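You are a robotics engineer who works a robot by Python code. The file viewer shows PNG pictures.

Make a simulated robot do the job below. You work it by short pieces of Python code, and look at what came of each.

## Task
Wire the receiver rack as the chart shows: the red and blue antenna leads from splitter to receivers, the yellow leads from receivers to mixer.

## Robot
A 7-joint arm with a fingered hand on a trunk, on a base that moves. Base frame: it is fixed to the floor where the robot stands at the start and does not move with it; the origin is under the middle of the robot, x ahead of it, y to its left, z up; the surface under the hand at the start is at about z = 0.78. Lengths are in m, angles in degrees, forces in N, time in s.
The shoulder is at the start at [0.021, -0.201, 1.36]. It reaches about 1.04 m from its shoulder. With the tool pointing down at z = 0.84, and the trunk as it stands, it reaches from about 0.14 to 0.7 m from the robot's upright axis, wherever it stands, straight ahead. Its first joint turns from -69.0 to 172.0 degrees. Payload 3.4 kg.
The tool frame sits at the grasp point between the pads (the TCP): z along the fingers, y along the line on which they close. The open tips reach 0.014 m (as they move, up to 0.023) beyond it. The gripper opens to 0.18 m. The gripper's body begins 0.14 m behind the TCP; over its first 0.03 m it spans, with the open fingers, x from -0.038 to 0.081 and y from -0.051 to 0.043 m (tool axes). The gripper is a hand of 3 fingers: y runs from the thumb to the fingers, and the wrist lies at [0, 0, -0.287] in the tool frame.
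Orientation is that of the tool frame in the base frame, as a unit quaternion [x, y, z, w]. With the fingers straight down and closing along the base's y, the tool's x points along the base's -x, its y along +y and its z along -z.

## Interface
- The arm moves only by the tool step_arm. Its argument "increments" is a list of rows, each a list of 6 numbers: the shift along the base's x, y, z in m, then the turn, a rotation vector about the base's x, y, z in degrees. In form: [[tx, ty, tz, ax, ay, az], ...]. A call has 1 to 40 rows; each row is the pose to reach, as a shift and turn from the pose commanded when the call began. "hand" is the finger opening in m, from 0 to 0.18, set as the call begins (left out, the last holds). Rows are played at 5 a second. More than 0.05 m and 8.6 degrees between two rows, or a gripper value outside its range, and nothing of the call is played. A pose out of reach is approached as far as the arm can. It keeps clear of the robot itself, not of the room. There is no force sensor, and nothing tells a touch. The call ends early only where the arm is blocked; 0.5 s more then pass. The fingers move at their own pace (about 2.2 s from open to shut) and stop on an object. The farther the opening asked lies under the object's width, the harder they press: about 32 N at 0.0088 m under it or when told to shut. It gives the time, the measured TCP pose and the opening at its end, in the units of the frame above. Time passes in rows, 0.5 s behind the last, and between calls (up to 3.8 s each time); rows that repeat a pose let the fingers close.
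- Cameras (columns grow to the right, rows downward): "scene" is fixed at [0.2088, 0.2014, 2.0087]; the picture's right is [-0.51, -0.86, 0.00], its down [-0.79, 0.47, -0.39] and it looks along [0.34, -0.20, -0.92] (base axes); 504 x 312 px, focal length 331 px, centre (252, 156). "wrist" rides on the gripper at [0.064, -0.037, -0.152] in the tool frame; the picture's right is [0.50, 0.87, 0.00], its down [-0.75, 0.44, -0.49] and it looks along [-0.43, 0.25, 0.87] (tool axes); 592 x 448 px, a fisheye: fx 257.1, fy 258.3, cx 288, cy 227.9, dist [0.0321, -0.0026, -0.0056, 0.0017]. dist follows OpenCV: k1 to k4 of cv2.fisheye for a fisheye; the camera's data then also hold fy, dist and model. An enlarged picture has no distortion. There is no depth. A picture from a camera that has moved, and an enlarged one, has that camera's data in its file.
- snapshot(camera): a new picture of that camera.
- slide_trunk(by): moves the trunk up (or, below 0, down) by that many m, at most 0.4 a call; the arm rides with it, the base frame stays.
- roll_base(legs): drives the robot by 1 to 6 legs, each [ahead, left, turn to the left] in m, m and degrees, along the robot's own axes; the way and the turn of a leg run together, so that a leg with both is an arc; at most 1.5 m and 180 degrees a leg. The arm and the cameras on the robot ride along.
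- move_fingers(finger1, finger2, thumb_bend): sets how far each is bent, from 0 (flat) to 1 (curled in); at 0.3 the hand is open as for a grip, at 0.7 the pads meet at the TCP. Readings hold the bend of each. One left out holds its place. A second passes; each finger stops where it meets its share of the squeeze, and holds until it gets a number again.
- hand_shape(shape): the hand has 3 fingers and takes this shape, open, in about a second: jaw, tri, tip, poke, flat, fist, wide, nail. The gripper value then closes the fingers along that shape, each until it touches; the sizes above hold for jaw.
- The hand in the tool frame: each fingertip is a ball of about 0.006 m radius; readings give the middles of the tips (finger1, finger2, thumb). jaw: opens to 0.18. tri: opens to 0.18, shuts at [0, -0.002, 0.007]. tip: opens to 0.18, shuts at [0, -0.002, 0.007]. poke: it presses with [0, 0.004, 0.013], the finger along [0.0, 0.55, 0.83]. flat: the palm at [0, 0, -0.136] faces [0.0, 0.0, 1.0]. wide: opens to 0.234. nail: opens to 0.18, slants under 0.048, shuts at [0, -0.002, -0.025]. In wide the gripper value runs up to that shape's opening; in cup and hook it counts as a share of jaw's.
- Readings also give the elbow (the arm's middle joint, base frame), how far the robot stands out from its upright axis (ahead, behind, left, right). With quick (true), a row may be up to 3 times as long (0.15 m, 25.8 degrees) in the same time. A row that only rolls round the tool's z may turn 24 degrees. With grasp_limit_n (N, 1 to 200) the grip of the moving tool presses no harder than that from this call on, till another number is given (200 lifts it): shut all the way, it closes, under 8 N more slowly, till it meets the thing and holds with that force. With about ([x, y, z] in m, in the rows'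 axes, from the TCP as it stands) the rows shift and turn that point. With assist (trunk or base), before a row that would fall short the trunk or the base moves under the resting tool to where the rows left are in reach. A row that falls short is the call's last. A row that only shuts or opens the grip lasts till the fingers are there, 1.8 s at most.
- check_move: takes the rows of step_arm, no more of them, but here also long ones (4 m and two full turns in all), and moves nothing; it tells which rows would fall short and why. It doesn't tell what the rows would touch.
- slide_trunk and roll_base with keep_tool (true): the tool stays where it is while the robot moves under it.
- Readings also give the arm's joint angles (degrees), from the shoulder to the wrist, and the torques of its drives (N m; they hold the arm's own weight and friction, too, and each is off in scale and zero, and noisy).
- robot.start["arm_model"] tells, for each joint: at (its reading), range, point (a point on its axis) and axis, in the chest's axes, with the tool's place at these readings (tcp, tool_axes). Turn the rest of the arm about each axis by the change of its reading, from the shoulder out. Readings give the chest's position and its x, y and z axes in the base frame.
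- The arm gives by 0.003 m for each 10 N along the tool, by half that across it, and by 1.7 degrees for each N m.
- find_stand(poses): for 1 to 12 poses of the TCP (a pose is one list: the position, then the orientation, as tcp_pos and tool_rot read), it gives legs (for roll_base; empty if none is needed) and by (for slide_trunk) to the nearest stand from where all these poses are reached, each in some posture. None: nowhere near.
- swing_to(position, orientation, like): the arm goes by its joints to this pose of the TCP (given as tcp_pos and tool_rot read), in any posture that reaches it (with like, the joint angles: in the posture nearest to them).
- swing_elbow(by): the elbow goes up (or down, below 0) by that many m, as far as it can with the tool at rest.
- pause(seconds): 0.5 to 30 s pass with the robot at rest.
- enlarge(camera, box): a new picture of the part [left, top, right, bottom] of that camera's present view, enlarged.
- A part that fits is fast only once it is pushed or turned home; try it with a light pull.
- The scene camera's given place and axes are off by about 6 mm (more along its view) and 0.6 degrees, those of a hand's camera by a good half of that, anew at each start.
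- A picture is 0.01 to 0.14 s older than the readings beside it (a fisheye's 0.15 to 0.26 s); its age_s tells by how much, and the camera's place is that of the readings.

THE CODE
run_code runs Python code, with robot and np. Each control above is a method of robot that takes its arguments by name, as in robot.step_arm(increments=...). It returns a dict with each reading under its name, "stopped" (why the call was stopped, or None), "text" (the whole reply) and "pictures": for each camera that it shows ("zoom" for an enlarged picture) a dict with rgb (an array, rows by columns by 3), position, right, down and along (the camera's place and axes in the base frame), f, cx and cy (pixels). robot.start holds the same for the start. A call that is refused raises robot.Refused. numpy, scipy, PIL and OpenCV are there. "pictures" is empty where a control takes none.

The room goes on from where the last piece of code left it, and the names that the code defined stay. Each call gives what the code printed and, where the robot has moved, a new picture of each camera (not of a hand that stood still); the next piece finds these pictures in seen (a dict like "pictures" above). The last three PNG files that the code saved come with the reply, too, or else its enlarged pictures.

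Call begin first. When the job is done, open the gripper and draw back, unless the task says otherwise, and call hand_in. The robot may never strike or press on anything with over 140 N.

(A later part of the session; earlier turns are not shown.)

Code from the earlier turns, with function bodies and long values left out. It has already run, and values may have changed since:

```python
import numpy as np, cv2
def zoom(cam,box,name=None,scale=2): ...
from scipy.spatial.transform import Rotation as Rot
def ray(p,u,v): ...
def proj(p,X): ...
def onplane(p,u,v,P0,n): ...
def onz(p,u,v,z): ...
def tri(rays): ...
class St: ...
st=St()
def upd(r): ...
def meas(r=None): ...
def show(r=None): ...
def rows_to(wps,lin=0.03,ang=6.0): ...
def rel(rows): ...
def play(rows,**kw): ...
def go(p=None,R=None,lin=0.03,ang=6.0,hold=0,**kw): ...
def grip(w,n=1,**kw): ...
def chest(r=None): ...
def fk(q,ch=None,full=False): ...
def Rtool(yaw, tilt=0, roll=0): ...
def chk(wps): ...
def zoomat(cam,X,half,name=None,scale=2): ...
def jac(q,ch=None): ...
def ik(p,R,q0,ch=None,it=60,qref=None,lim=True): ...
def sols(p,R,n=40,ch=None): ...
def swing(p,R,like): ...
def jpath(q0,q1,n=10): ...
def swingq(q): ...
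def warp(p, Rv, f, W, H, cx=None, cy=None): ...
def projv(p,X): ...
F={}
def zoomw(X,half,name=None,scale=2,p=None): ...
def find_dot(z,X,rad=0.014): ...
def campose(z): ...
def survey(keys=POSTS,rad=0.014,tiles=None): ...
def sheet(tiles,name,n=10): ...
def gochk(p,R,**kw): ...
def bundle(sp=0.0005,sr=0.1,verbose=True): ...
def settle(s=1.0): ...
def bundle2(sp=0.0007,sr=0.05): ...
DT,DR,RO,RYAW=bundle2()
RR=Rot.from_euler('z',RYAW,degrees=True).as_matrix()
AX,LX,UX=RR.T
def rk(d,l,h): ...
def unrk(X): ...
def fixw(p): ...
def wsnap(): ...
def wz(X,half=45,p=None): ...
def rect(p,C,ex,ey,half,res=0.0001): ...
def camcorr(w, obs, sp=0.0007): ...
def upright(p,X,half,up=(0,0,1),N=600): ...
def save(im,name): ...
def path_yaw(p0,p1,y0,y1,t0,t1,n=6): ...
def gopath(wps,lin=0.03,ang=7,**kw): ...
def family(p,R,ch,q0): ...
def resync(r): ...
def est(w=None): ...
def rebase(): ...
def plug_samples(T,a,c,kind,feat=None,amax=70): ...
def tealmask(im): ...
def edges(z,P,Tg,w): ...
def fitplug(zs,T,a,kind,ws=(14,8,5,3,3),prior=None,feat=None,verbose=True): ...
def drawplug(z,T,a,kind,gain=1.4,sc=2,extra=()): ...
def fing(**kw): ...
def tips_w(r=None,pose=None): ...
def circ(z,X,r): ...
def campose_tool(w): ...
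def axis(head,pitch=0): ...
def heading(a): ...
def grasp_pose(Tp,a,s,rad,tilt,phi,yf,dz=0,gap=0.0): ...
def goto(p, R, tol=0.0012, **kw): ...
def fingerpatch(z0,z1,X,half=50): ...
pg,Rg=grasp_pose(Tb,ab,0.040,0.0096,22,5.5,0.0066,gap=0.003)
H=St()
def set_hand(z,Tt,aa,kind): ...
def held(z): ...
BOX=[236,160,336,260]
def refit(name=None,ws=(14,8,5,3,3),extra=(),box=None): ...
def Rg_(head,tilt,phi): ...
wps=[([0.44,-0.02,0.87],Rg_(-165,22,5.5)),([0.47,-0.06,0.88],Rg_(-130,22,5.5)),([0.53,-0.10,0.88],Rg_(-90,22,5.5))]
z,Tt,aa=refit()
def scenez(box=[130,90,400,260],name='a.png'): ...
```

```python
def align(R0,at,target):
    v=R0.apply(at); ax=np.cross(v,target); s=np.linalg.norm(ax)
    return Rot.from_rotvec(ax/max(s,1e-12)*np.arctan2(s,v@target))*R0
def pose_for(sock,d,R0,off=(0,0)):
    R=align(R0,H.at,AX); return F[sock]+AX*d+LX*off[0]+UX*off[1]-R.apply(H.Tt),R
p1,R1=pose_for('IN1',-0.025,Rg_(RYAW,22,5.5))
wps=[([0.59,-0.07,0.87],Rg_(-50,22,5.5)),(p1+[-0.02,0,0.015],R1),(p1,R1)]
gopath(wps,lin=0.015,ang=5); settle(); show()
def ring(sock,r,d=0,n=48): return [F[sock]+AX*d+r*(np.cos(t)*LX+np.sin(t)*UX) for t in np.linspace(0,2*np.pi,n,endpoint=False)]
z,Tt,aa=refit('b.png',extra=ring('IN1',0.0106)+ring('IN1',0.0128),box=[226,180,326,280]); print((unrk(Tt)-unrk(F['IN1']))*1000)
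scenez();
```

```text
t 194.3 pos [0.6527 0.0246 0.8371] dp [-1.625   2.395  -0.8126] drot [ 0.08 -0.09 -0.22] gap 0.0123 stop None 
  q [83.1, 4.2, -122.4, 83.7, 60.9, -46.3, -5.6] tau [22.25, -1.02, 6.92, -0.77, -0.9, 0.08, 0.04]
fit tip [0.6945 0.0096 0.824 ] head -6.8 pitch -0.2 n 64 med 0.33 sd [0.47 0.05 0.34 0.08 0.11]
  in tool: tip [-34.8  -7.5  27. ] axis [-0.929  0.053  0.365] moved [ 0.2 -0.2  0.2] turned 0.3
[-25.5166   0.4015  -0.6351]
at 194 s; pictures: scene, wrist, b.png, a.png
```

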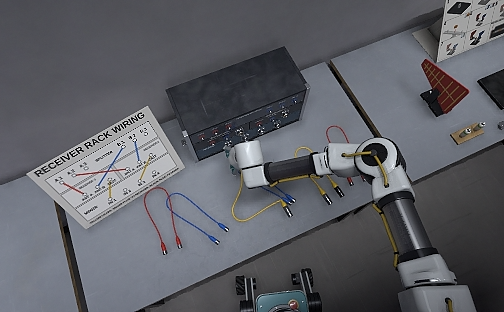

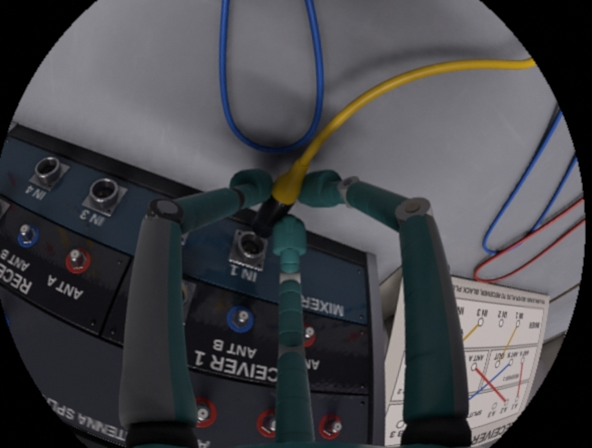

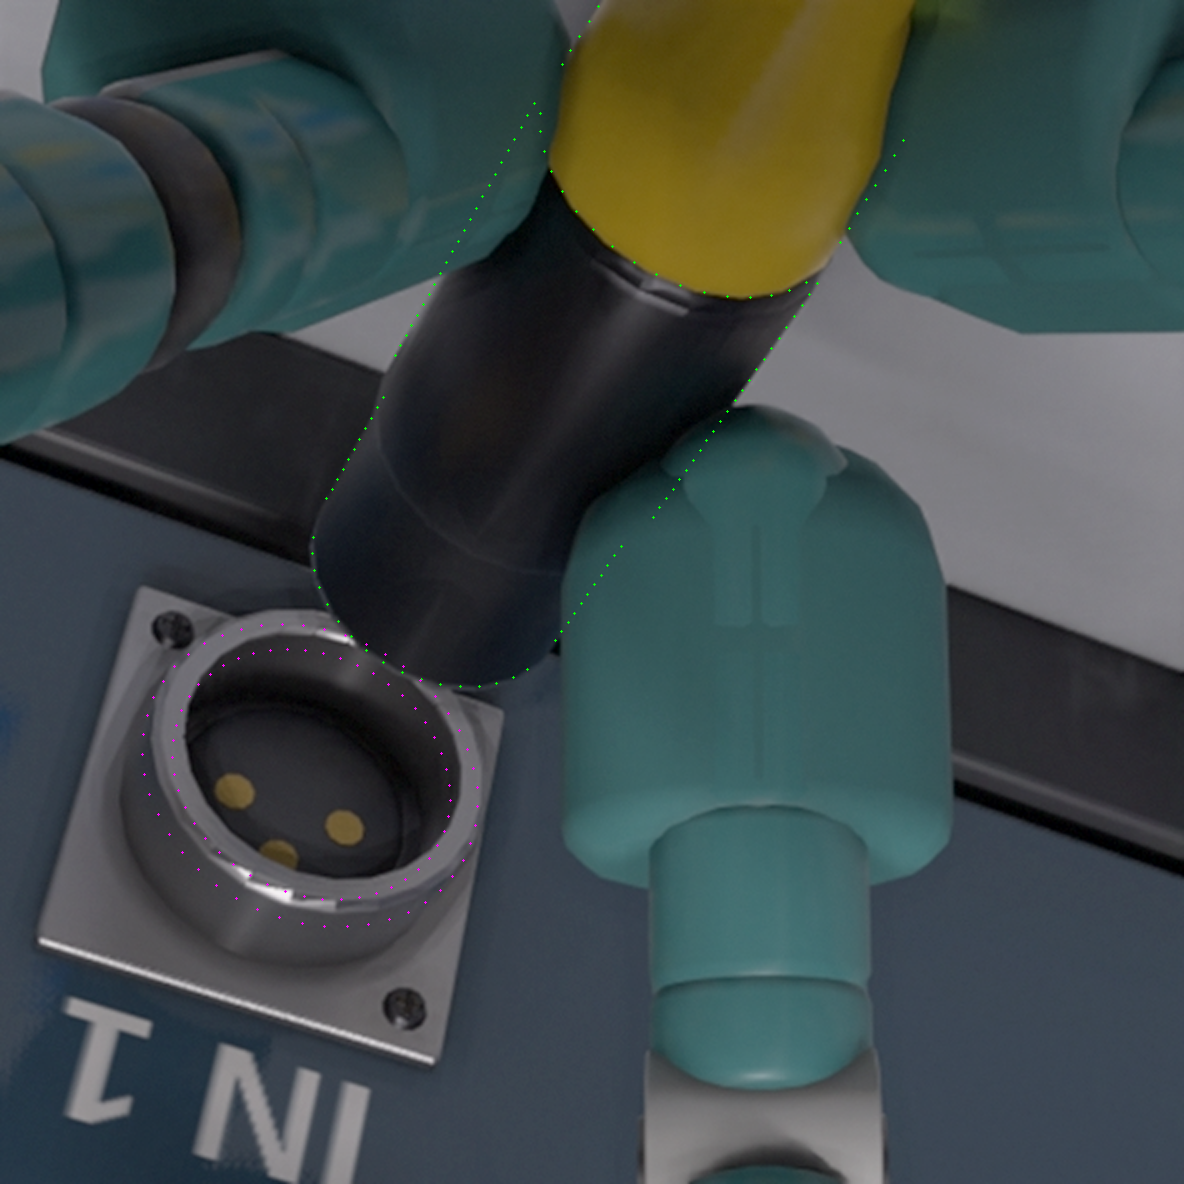

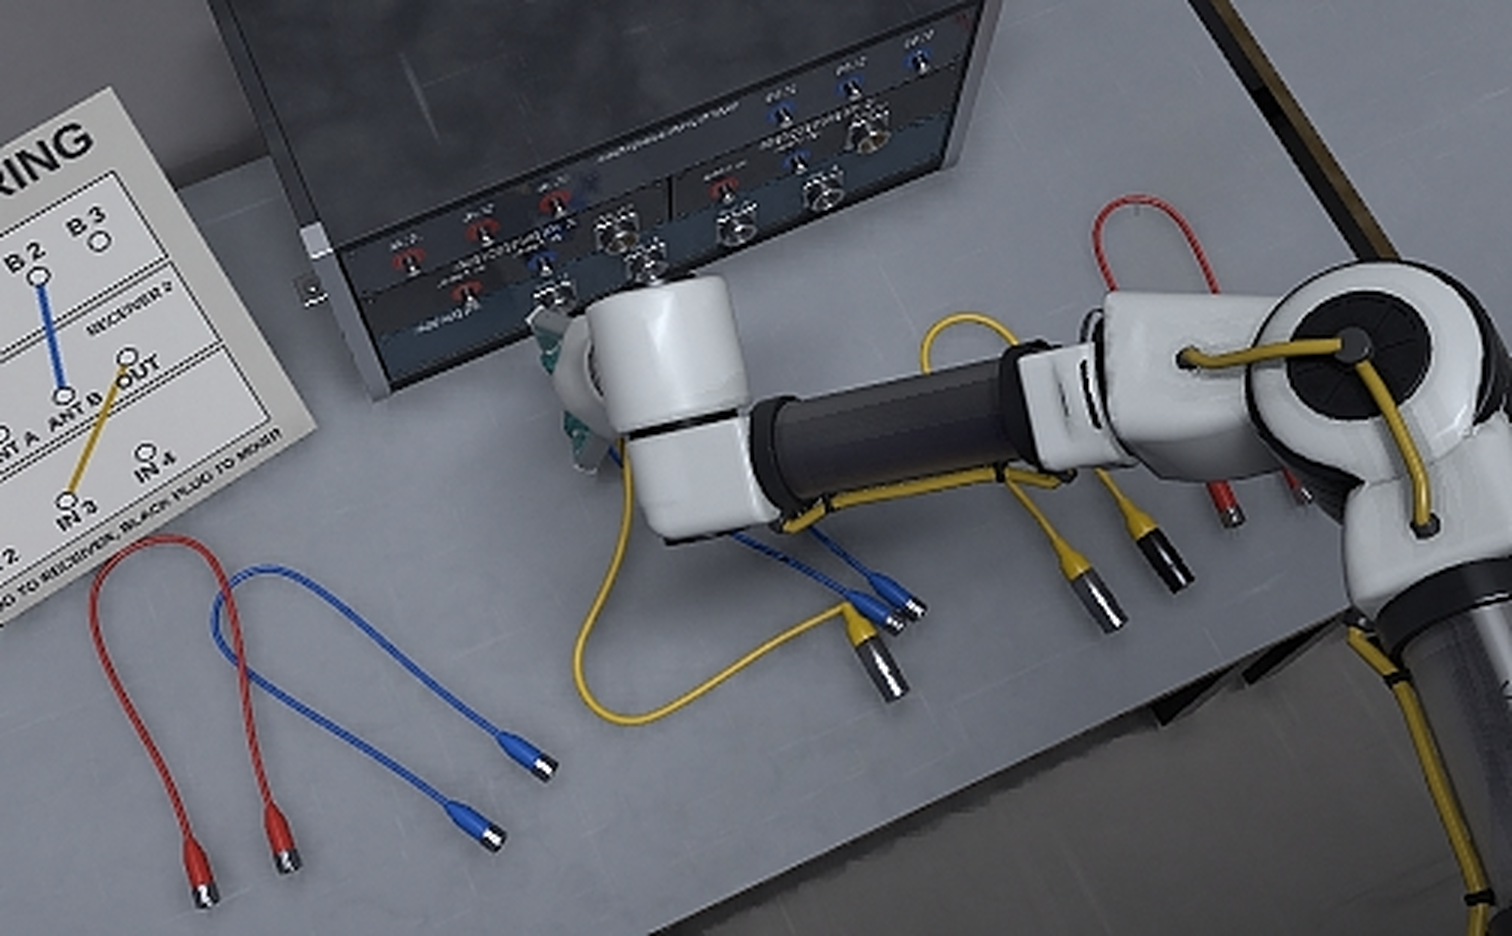

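```python
def locate(keys,rad=0.005,nmax=4,sp=0.0012):
    w=wsnap(); obs={}
    for k in keys:
        u,v=proj(w,F[k])
        if np.hypot(u-288,v-228)>215 or v<30 or v>415: continue
        z=wz(F[k],36,w); d,s=find_dot(z,F[k],rad)
        if d is not None and s>700: obs[k]=np.array([(d[0]-z['cx'])/z['f'],(d[1]-z['cy'])/z['f'],1.0])
        if len(obs)>=nmax: break
    cc=camcorr(w,obs,sp); c,R=campose(w)
    rs={k:round(float(np.linalg.norm(np.cross(F[k]-c-cc,R@o/np.linalg.norm(o))))*1000,2) for k,o in obs.items()}
    print('  cam corr (d,l,h)',(RR.T@cc*1000).round(2),rs); return cc
def shifted(z,cc):
    z=dict(z); z['position']=z['position']+cc; return z
def look(sock,keys,name='a.png',box=[226,176,326,276],ws=(8,5,3,3),fit=True):
    cc=locate(keys); z=shifted(fixw(zoom('wrist',box)),cc); Tt,aa=held(z); o=H.T.copy(); oa=H.a.copy()
    if fit:
        Tt,aa=fitplug([z],Tt,aa,H.kind,ws=ws,verbose=False); set_hand(z,Tt,aa,H.kind)
    e=unrk(Tt)-unrk(F[sock]); al=RR.T@aa
    print('  tip-sock (d,l,h)',(e*1000).round(2),'yaw %.1f pitch %.1f'%(np.degrees(al[1]),np.degrees(al[2])),'| in-hand shift',(RR.T@campose(z)[1]@(H.T-o)*1000).round(2),'turn %.1f'%np.degrees(np.linalg.norm(H.a-oa)))
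    ex=ring(sock,0.0106)+ring(sock,0.0128) if H.kind=='X' else ring(sock,0.003,n=20)+ring(sock,0.0047,0.001,n=30)
    if name: save(drawplug(z,Tt,aa,H.kind,extra=ex),name)
    H.e=e; H.al=al; H.z=z; return e
def nudge(d=0,l=0,h=0,lin=0.004,wait=0.8):
    go(st.p+RR@np.array([d,l,h]),lin=lin); settle(wait)
KEYS=['R1B','R2A','R2B','A2','A1']
e=look('IN1',KEYS,None)
nudge(-0.005-e[0],-e[1],-e[2]); e=look('IN1',KEYS)
```

```text
cam corr (d,l,h) [ 0.5  -0.38  1.18] {'R1B': 0.02}
  tip-sock (d,l,h) [-25.01   0.02   0.51] yaw -0.2 pitch -0.2 | in-hand shift [ 0.01 -0.01 -0.03] turn 0.0
  cam corr (d,l,h) [ 0.69 -1.14  1.03] {'R1B': 0.03}
  tip-sock (d,l,h) [-5.13 -0.78  0.82] yaw -0.3 pitch 0.4 | in-hand shift [ 0.01 -0.07  0.45] turn 0.5
at 197 s; pictures: scene, wrist, a.png
```

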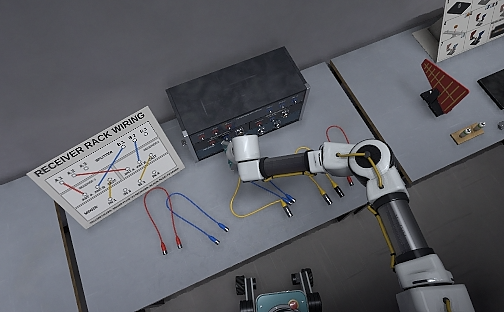

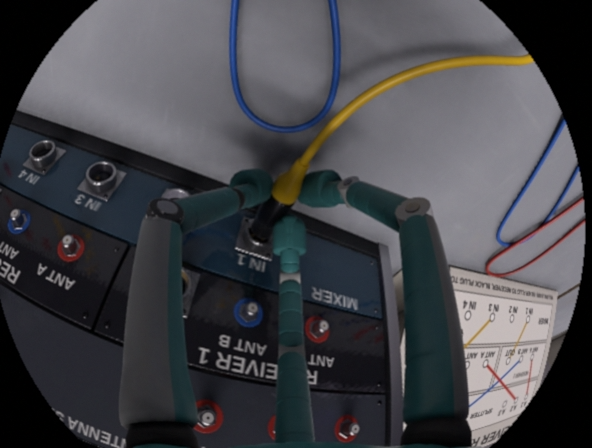

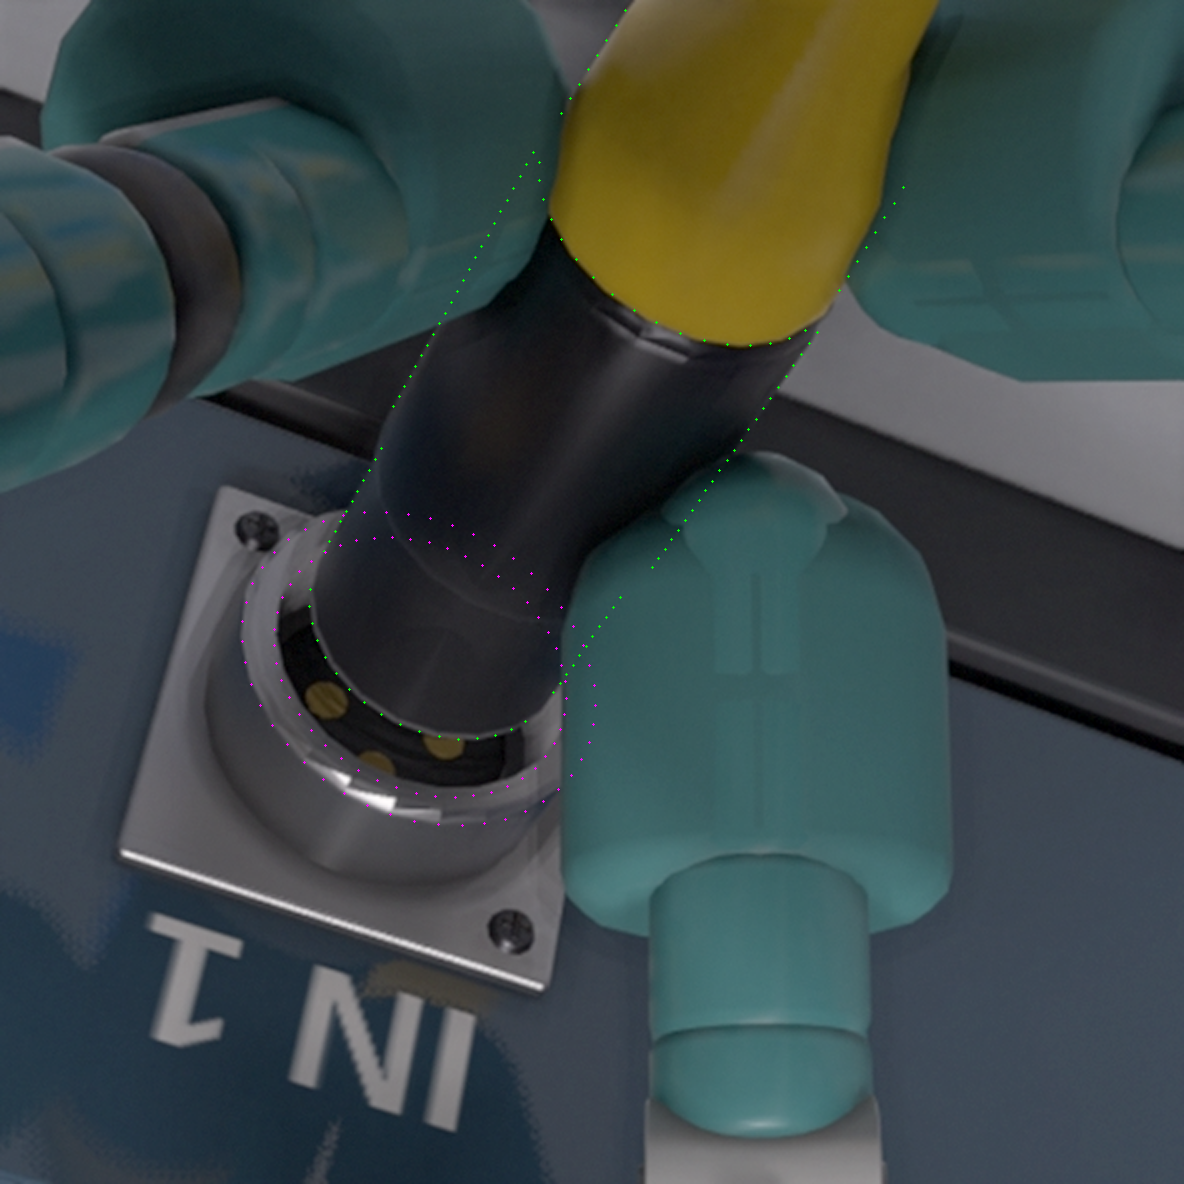

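```python
def locate(keys,rad=0.005,nmax=4,sp=0.0012):
    w=wsnap(); obs={}
    for k in keys:
        u,v=proj(w,F[k])
        if np.hypot(u-288,v-228)>245 or v<20 or v>425: continue
        z=wz(F[k],36,w); d,s=find_dot(z,F[k],rad)
        if d is not None and s>600: obs[k]=np.array([(d[0]-z['cx'])/z['f'],(d[1]-z['cy'])/z['f'],1.0])
        if len(obs)>=nmax: break
    c,R=campose(w)
    while True:
        cc=camcorr(w,obs,sp)
        rs={k:round(float(np.linalg.norm(np.cross(F[k]-c-cc,R@o/np.linalg.norm(o))))*1000,2) for k,o in obs.items()}
        if len(rs)>2 and max(rs.values())>0.6: obs.pop(max(rs,key=rs.get))
        else: break
    print('  cam corr (d,l,h)',(RR.T@cc*1000).round(2),rs); return cc
KEYS=['R1B','R1A','R2A','A3']
e=look('IN1',KEYS,None,fit=False)
nudge(0,-e[1],-e[2]); e=look('IN1',KEYS,None,fit=False)
nudge(0.003-e[0],-e[1]*0.7,-e[2]*0.7,lin=0.002); e=look('IN1',KEYS); show()
```

```text
cam corr (d,l,h) [ 1.6  -0.88  0.72] {'R1B': 0.05, 'R1A': 0.09, 'R2A': 0.14, 'A3': 0.1}
  tip-sock (d,l,h) [-4.22 -0.51  0.5 ] yaw -0.3 pitch 0.4 | in-hand shift [0. 0. 0.] turn 0.0
  cam corr (d,l,h) [ 1.58 -0.99  0.71] {'R1B': 0.06, 'R1A': 0.09, 'R2A': 0.15, 'A3': 0.09}
  tip-sock (d,l,h) [-3.87 -0.3   0.31] yaw -0.3 pitch 0.4 | in-hand shift [0. 0. 0.] turn 0.0
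  cam corr (d,l,h) [-0.05 -0.73  1.36] {'R1B': 0.02, 'R1A': 0.07, 'R2A': 0.06, 'A3': 0.02}
  tip-sock (d,l,h) [-1.5   0.35 -0.79] yaw 0.3 pitch -0.9 | in-hand shift [-0.49 -0.56 -0.28] turn 1.2
t 200.0 pos [0.6783 0.0216 0.8363] dp [-2.8072  1.7562 -0.3822] drot [ 0.02  0.26 -0.35] gap 0.0128 stop None 
  q [82.0, 1.1, -121.3, 76.5, 65.9, -45.7, -11.5] tau [24.6, -1.81, 7.75, -4.26, -2.07, 1.04, 0.03]
at 200 s; pictures: scene, wrist, a.png
```

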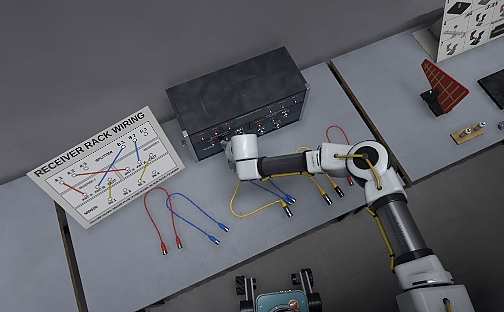

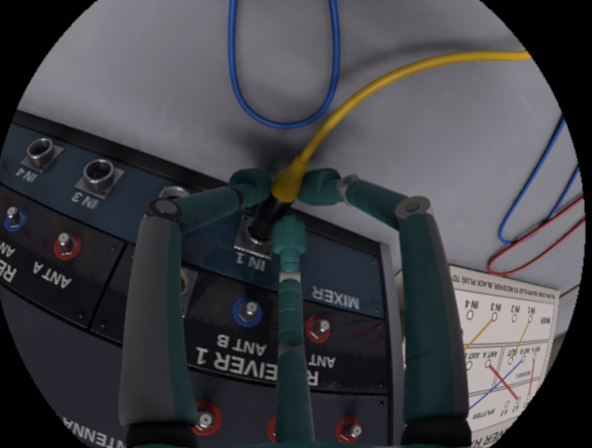

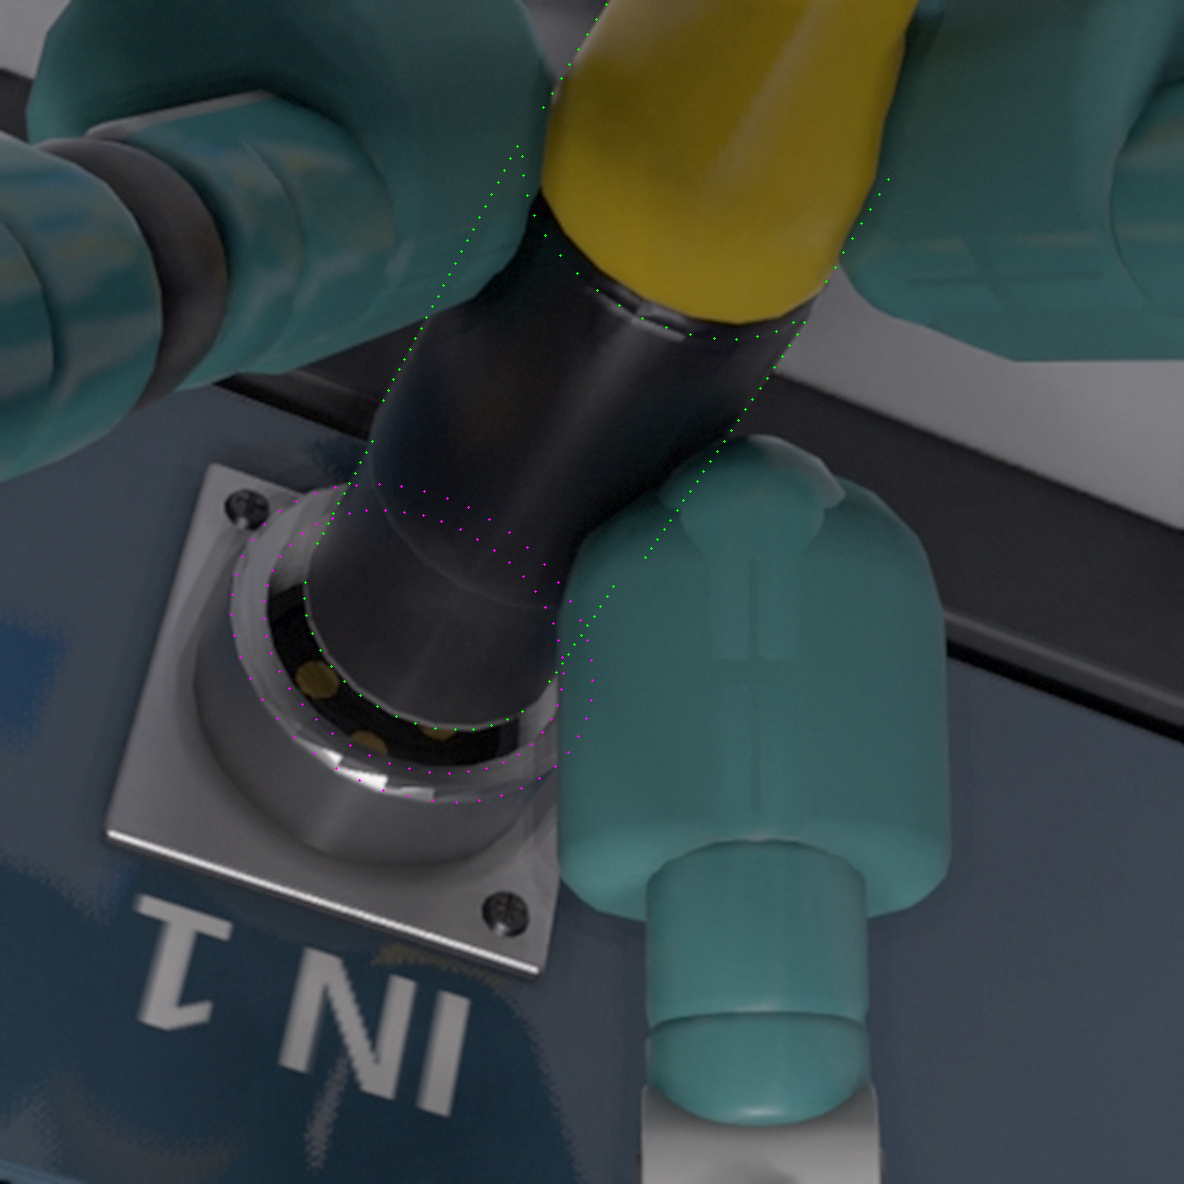

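```python
def contact_offset(sock,dc):
    z=H.z; Tt,aa=held(z); v=Tt-z['position']; k=(dc-H.e[0])/(v@AX)
    e=H.e+RR.T@v*k; print('  if touching: (d,l,h)',(e*1000).round(2),'ray shift %.2f mm'%(k*np.linalg.norm(v)*1000)); return e,k
e=look('IN1',KEYS,'a.png',ws=(16,12,8,5,3,3))
ec,k=contact_offset('IN1',-0.0005)
```

```text
cam corr (d,l,h) [-0.05 -0.73  1.36] {'R1B': 0.02, 'R1A': 0.07, 'R2A': 0.06, 'A3': 0.02}
  tip-sock (d,l,h) [-2.22  0.19 -0.04] yaw -0.2 pitch 0.9 | in-hand shift [-0.72 -0.16  0.74] turn 1.8
  if touching: (d,l,h) [-0.5   0.56 -1.46] ray shift 2.26 mm
at 200 s; pictures: a.png
```

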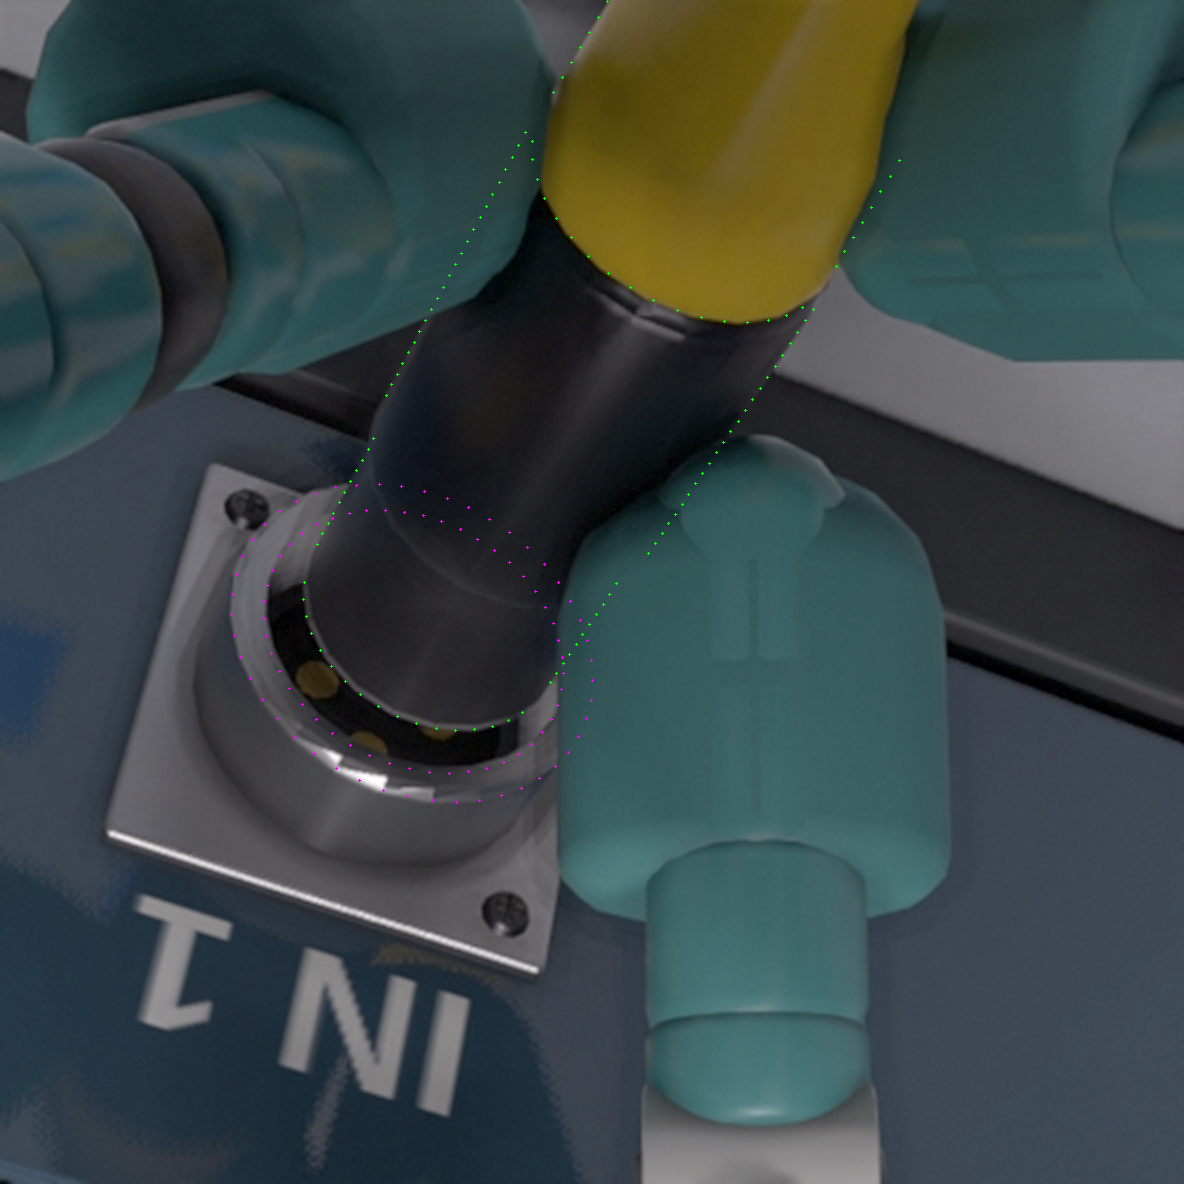

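```python
def force(tau0,r=None):
    r=r or st.r; p,R,pts,axs=fk(r['joint angles'],chest(r),True); tip=p+R@H.Tt
    J=np.cross(axs,tip-pts); dt=np.array(r['joint torques'])-tau0
    w=1/np.array([1.2,1.2,0.6,0.6,0.1,0.1,0.05]); j=J@AX
    return float((j*w*w)@dt/((j*w)@(j*w)))
def tau_avg(n=2):
    return np.mean([settle(0.5)['joint torques'] for i in range(n)],0)
nudge(-0.006,0,0); nudge(0,-0.0005,0.0016)
tau0=tau_avg(); e=look('IN1',KEYS,None,ws=(16,12,8,5,3,3))
for i in range(3):
    nudge(0.002,0,0,lin=0.002); print(i,'F %.1f'%force(tau0),st.r['joint torques'])
    if force(tau0)>4: break
e=look('IN1',KEYS,'a.png',ws=(12,8,5,3,3))
```

```text
cam corr (d,l,h) [0.94 0.34 0.56] {'R1B': 0.08, 'R1A': 0.1, 'R2A': 0.17, 'A3': 0.07}
  tip-sock (d,l,h) [-3.47 -0.24  1.07] yaw 0.7 pitch 0.6 | in-hand shift [ 0.96  0.69 -0.54] turn 0.9
0 F -0.1 [22.8, -1.65, 6.63, -1.26, -0.92, 0.12, 0.05]
1 F 3.2 [24.37, -1.89, 7.28, -2.67, -1.52, 0.45, 0.03]
2 F 7.1 [25.95, -0.35, 8.06, -5.0, -2.25, 0.62, -0.08]
  cam corr (d,l,h) [ 0.76 -0.02 -0.26] {'R1B': 0.05, 'R1A': 0.13, 'R2A': 0.17, 'A3': 0.16}
  tip-sock (d,l,h) [-2.35 -0.38  1.45] yaw -0.0 pitch 0.6 | in-hand shift [-0.96 -0.58  0.29] turn 0.8
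at 208 s; pictures: scene, wrist, a.png
```

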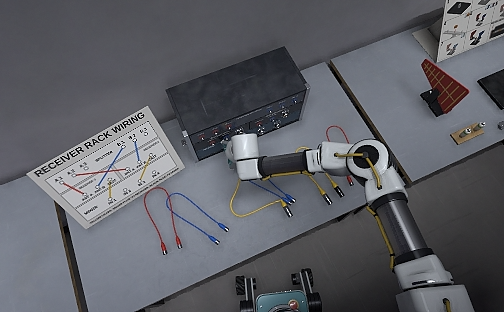

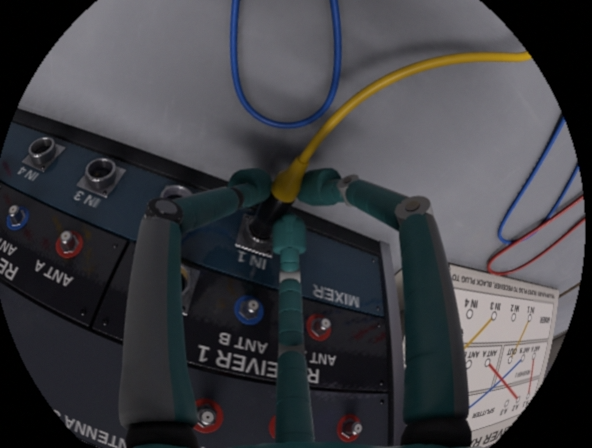

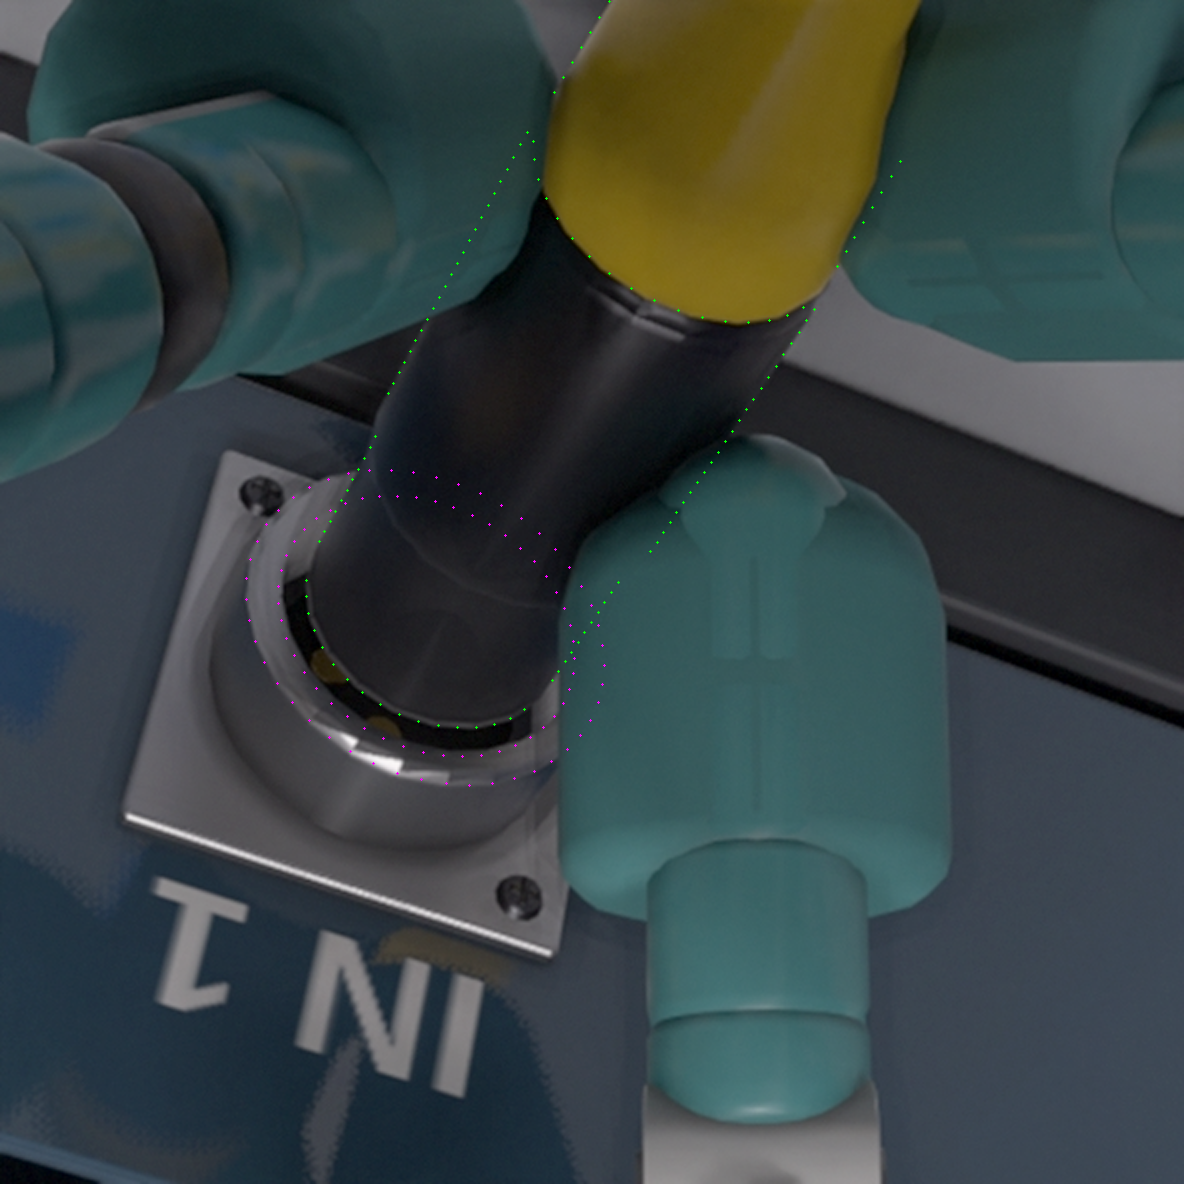

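```python
tau1=tau_avg(3); print('dtau',tau1-tau0)
p,R,pts,axs=fk(st.r['joint angles'],chest(),True)
for nm,loc in [('tip',H.Tt),('knuckle',np.array([-0.055,0.03,-0.07]))]:
    J=np.cross(axs,p+R@loc-pts); w=1/np.array([1,1,0.5,0.5,0.07,0.07,0.05])
    f,res_,_,_=np.linalg.lstsq(J*w[:,None],(tau1-tau0)*w,rcond=None); print(nm,'F(d,l,h)',RR.T@f,res_,J@AX)
pm,Rm=est(); print('knuckle guess',(unrk(pm+Rm.apply([-0.05,0.028,-0.07]))*1000))
zoom('scene',[205,110,290,165],'a.png',3); zoom('wrist',[215,230,375,390],'b.png')
```

```text
dtau [ 3.2417  0.285   1.03   -3.4767 -1.2917  0.5517 -0.0083]
tip F(d,l,h) [ 8.169   0.0216 -1.7386] [2.8248] [ 0.4933  0.1081  0.1891 -0.4059 -0.1927  0.075  -0.0098]
knuckle F(d,l,h) [9.3437 1.092  0.9773] [26.4405] [ 0.3981  0.1419  0.1597 -0.3841 -0.1037  0.0373  0.0246]
knuckle guess [-20.4138 117.7465 -37.206 ]
at 209 s; pictures: scene, wrist, a.png, b.png
```

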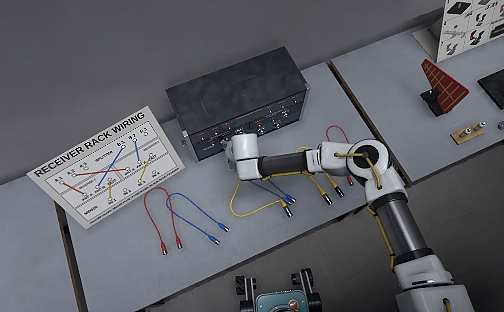

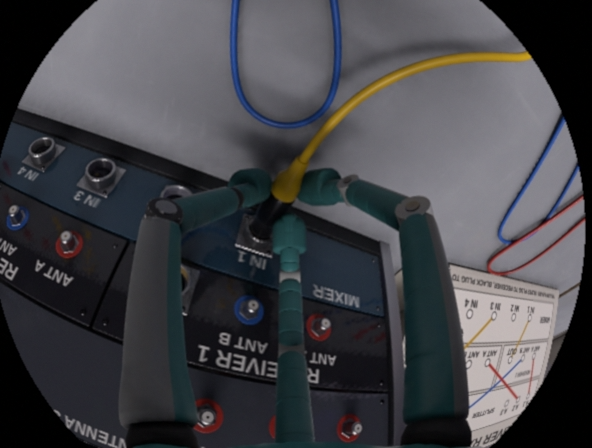

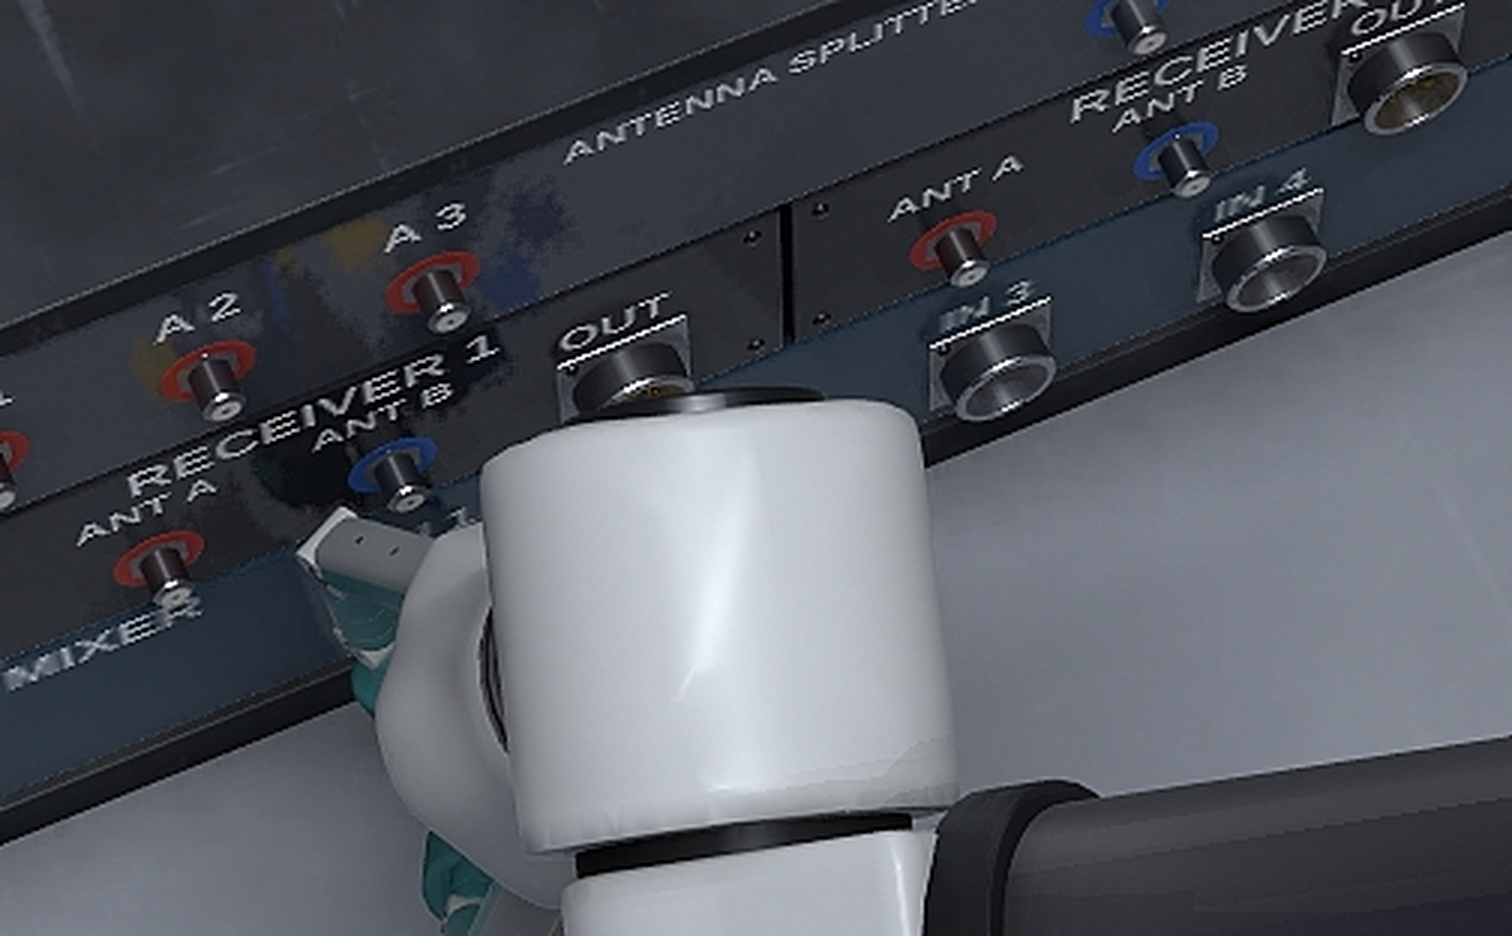

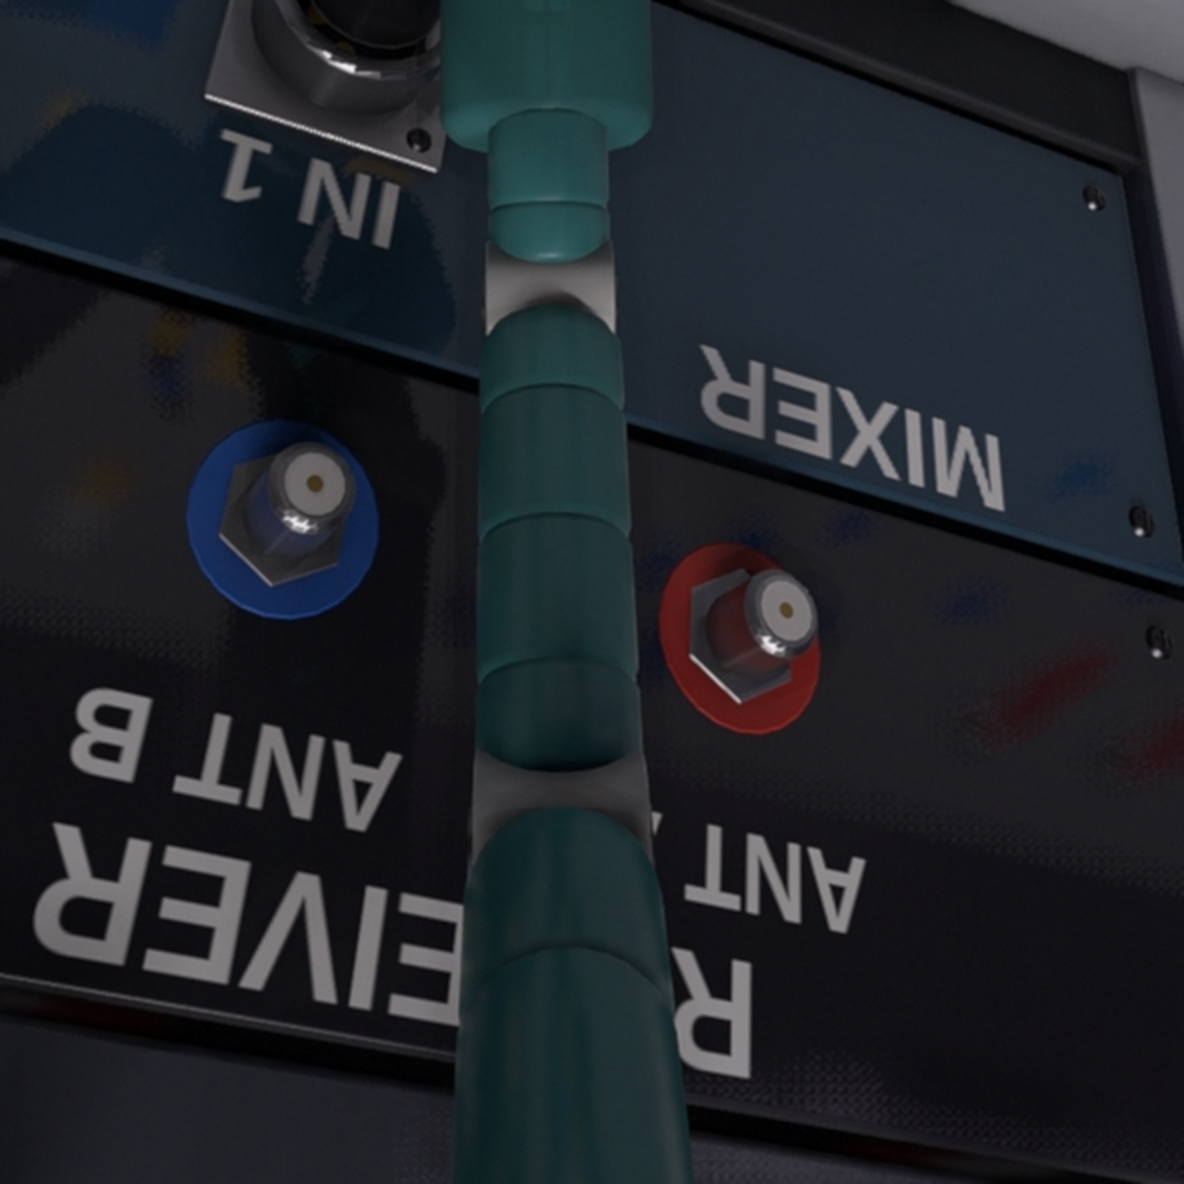

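```python
def fvec(tau0,r=None):
    r=r or st.r; p,R,pts,axs=fk(r['joint angles'],chest(r),True)
    J=np.cross(axs,p+R@H.Tt-pts); w=1/np.array([1,1,0.5,0.5,0.07,0.07,0.05])
    return RR.T@np.linalg.lstsq(J*w[:,None],(np.array(r['joint torques'])-tau0)*w,rcond=None)[0]
def spiral(tau0,rmax=0.0018,step=0.0006,pitch=0.0008,fdrop=1.5):
    p0=st.p.copy(); th=0; r=0.0
    while r<rmax:
        th+=min(1.2,step/max(r,0.0004)); r=0.0003+pitch*th/(2*np.pi)
        go(p0+LX*r*np.sin(th)+UX*r*np.cos(th),hold=1); f=force(tau0)
        print('l %.1f h %.1f F %.1f'%(r*np.sin(th)*1000,r*np.cos(th)*1000,f),fvec(tau0).round(1))
        if f<fdrop: return True
    go(p0); return False
nudge(-0.001); print(force(tau0))
ok=spiral(tau0); settle()
e=look('IN1',KEYS,'a.png',ws=(16,12,8,5,3,3))
```

```text
5.66882129638322
l 0.4 h 0.2 F 5.8 [ 6.6  0.2 -1.1]
l 0.4 h -0.4 F 5.7 [ 7.   0.8 -2.1]
l -0.2 h -0.7 F 5.2 [ 6.1  0.7 -1.5]
l -0.7 h -0.4 F 4.8 [ 6.1  0.6 -2. ]
l -0.9 h 0.2 F 5.9 [ 7.2 -0.6 -1.4]
l -0.7 h 0.8 F 6.1 [ 7.4 -0.5 -1.4]
l -0.1 h 1.1 F 5.4 [ 5.8 -0.5 -0.2]
l 0.5 h 1.0 F 5.4 [ 6.4 -0.1 -1.2]
l 1.0 h 0.7 F 6.0 [ 7.7  0.2 -2.4]
l 1.3 h 0.2 F 6.1 [ 7.1  0.6 -1.7]
l 1.3 h -0.5 F 5.9 [ 7.5  1.2 -2.7]
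l 1.0 h -1.0 F 5.1 [ 6.7  0.8 -2.5]
l 0.5 h -1.4 F 4.5 [ 7.2  0.5 -3.8]
l -0.1 h -1.5 F 4.6 [ 6.9  0.2 -3.3]
l -0.7 h -1.4 F 5.3 [ 7.1 -0.3 -2.3]
l -1.2 h -1.1 F 2.9 [ 3.4 -0.  -0.7]
l -1.6 h -0.6 F 1.0 [ 2.1 -0.5 -1.2]
  cam corr (d,l,h) [0.85 1.37 0.55] {'R1B': 0.09, 'R1A': 0.12, 'R2A': 0.19, 'A3': 0.09}
  tip-sock (d,l,h) [-4.39 -2.39  3.91] yaw -2.5 pitch 1.0 | in-hand shift [-4.23 -1.21  2.78] turn 2.6
at 221 s; pictures: scene, wrist, a.png
```

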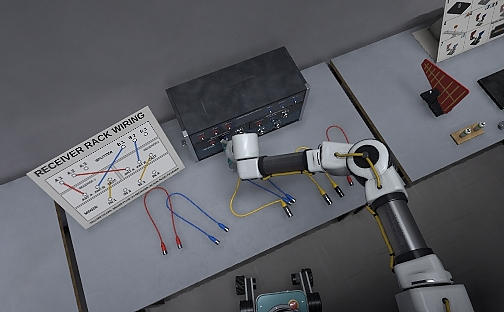

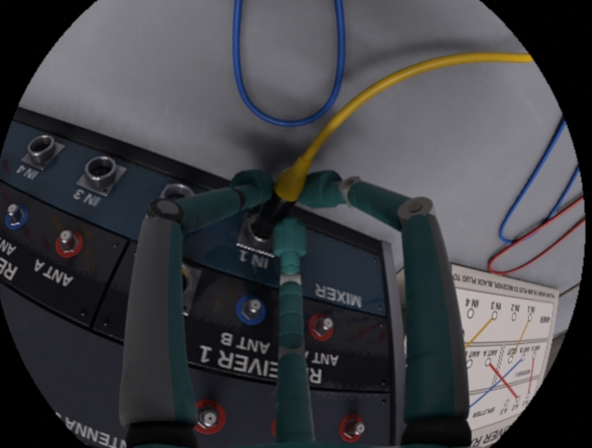

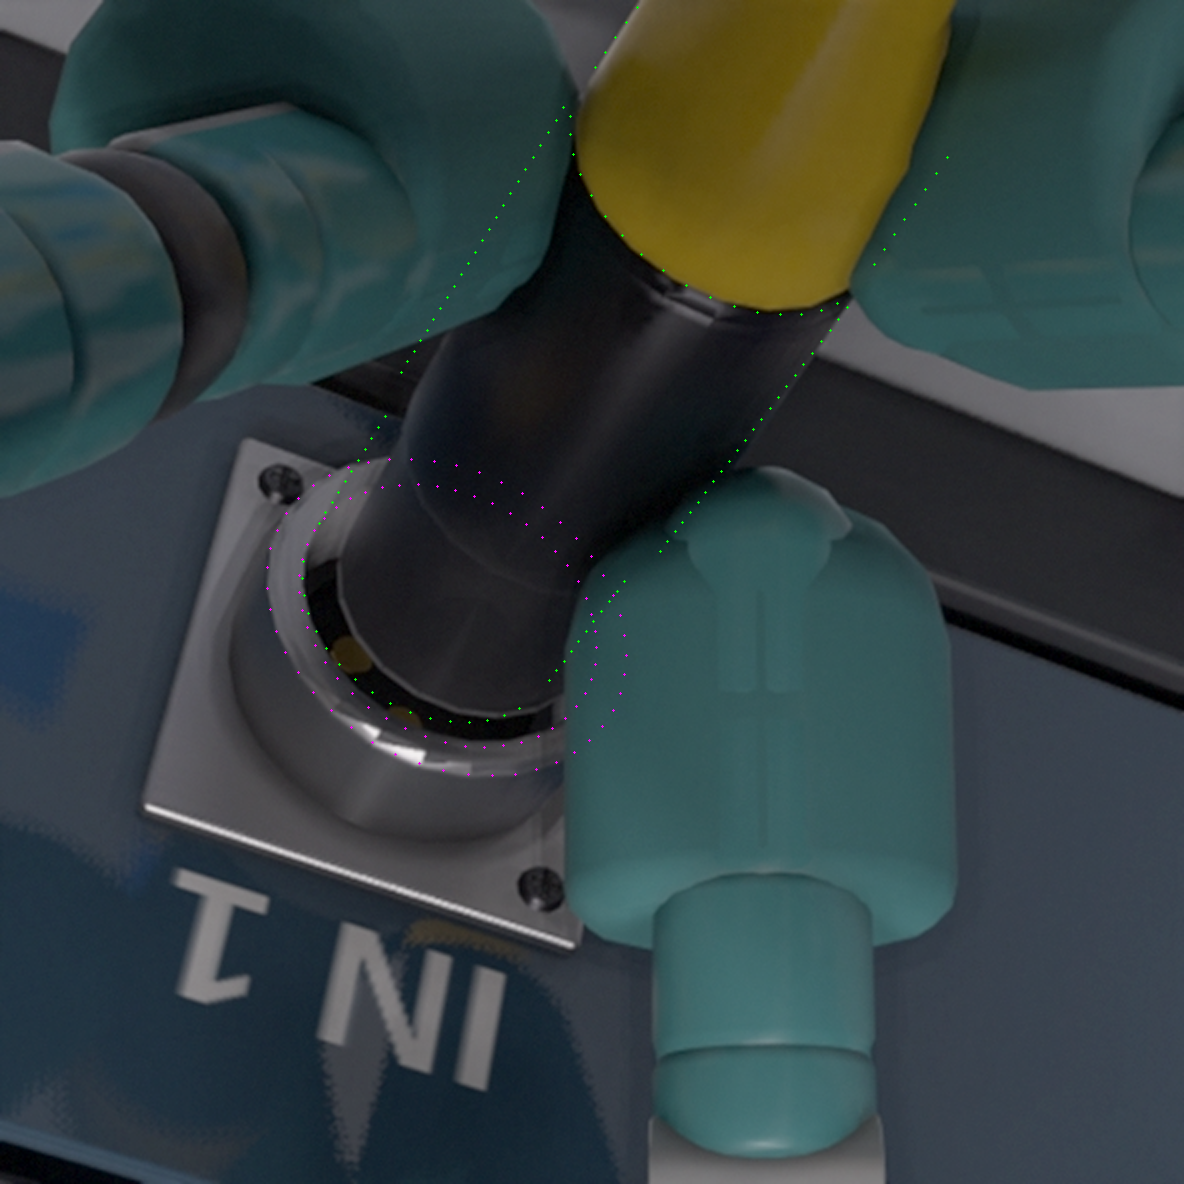

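```python
def rimview(z,sock,d=-0.0005,half=0.018,res=0.00004,circles=(0.009,0.0103,0.0128),gam=1.6):
    im=rect(z,F[sock]+AX*d,-LX,-UX,half,res); im=(255*(im/255.0)**(1/gam)).astype(np.uint8); n=im.shape[0]//2
    for r in circles:
        for t in np.linspace(0,2*np.pi,72,endpoint=False): cv2.circle(im,(int(round(n+r/res*np.cos(t))),int(round(n+r/res*np.sin(t)))),1,(0,255,0),-1)
    return im
zz=shifted(fixw(zoom('wrist',[228,200,298,270])),H.z['position']-wsnap()['position'])
save(rimview(zz,'IN1'),'a.png'); print(st.r['fingertips'],st.r['bend'],force(tau0))
zoom('wrist',[236,140,346,250],'b.png');
```

```text
[[0.0115, 0.0034, 0.0063], [-0.0117, 0.0033, 0.0057], [0.0001, -0.0214, 0.0112]] [0.68, 0.67, 0.67] 0.727668296100069
at 221 s; pictures: a.png, b.png
```

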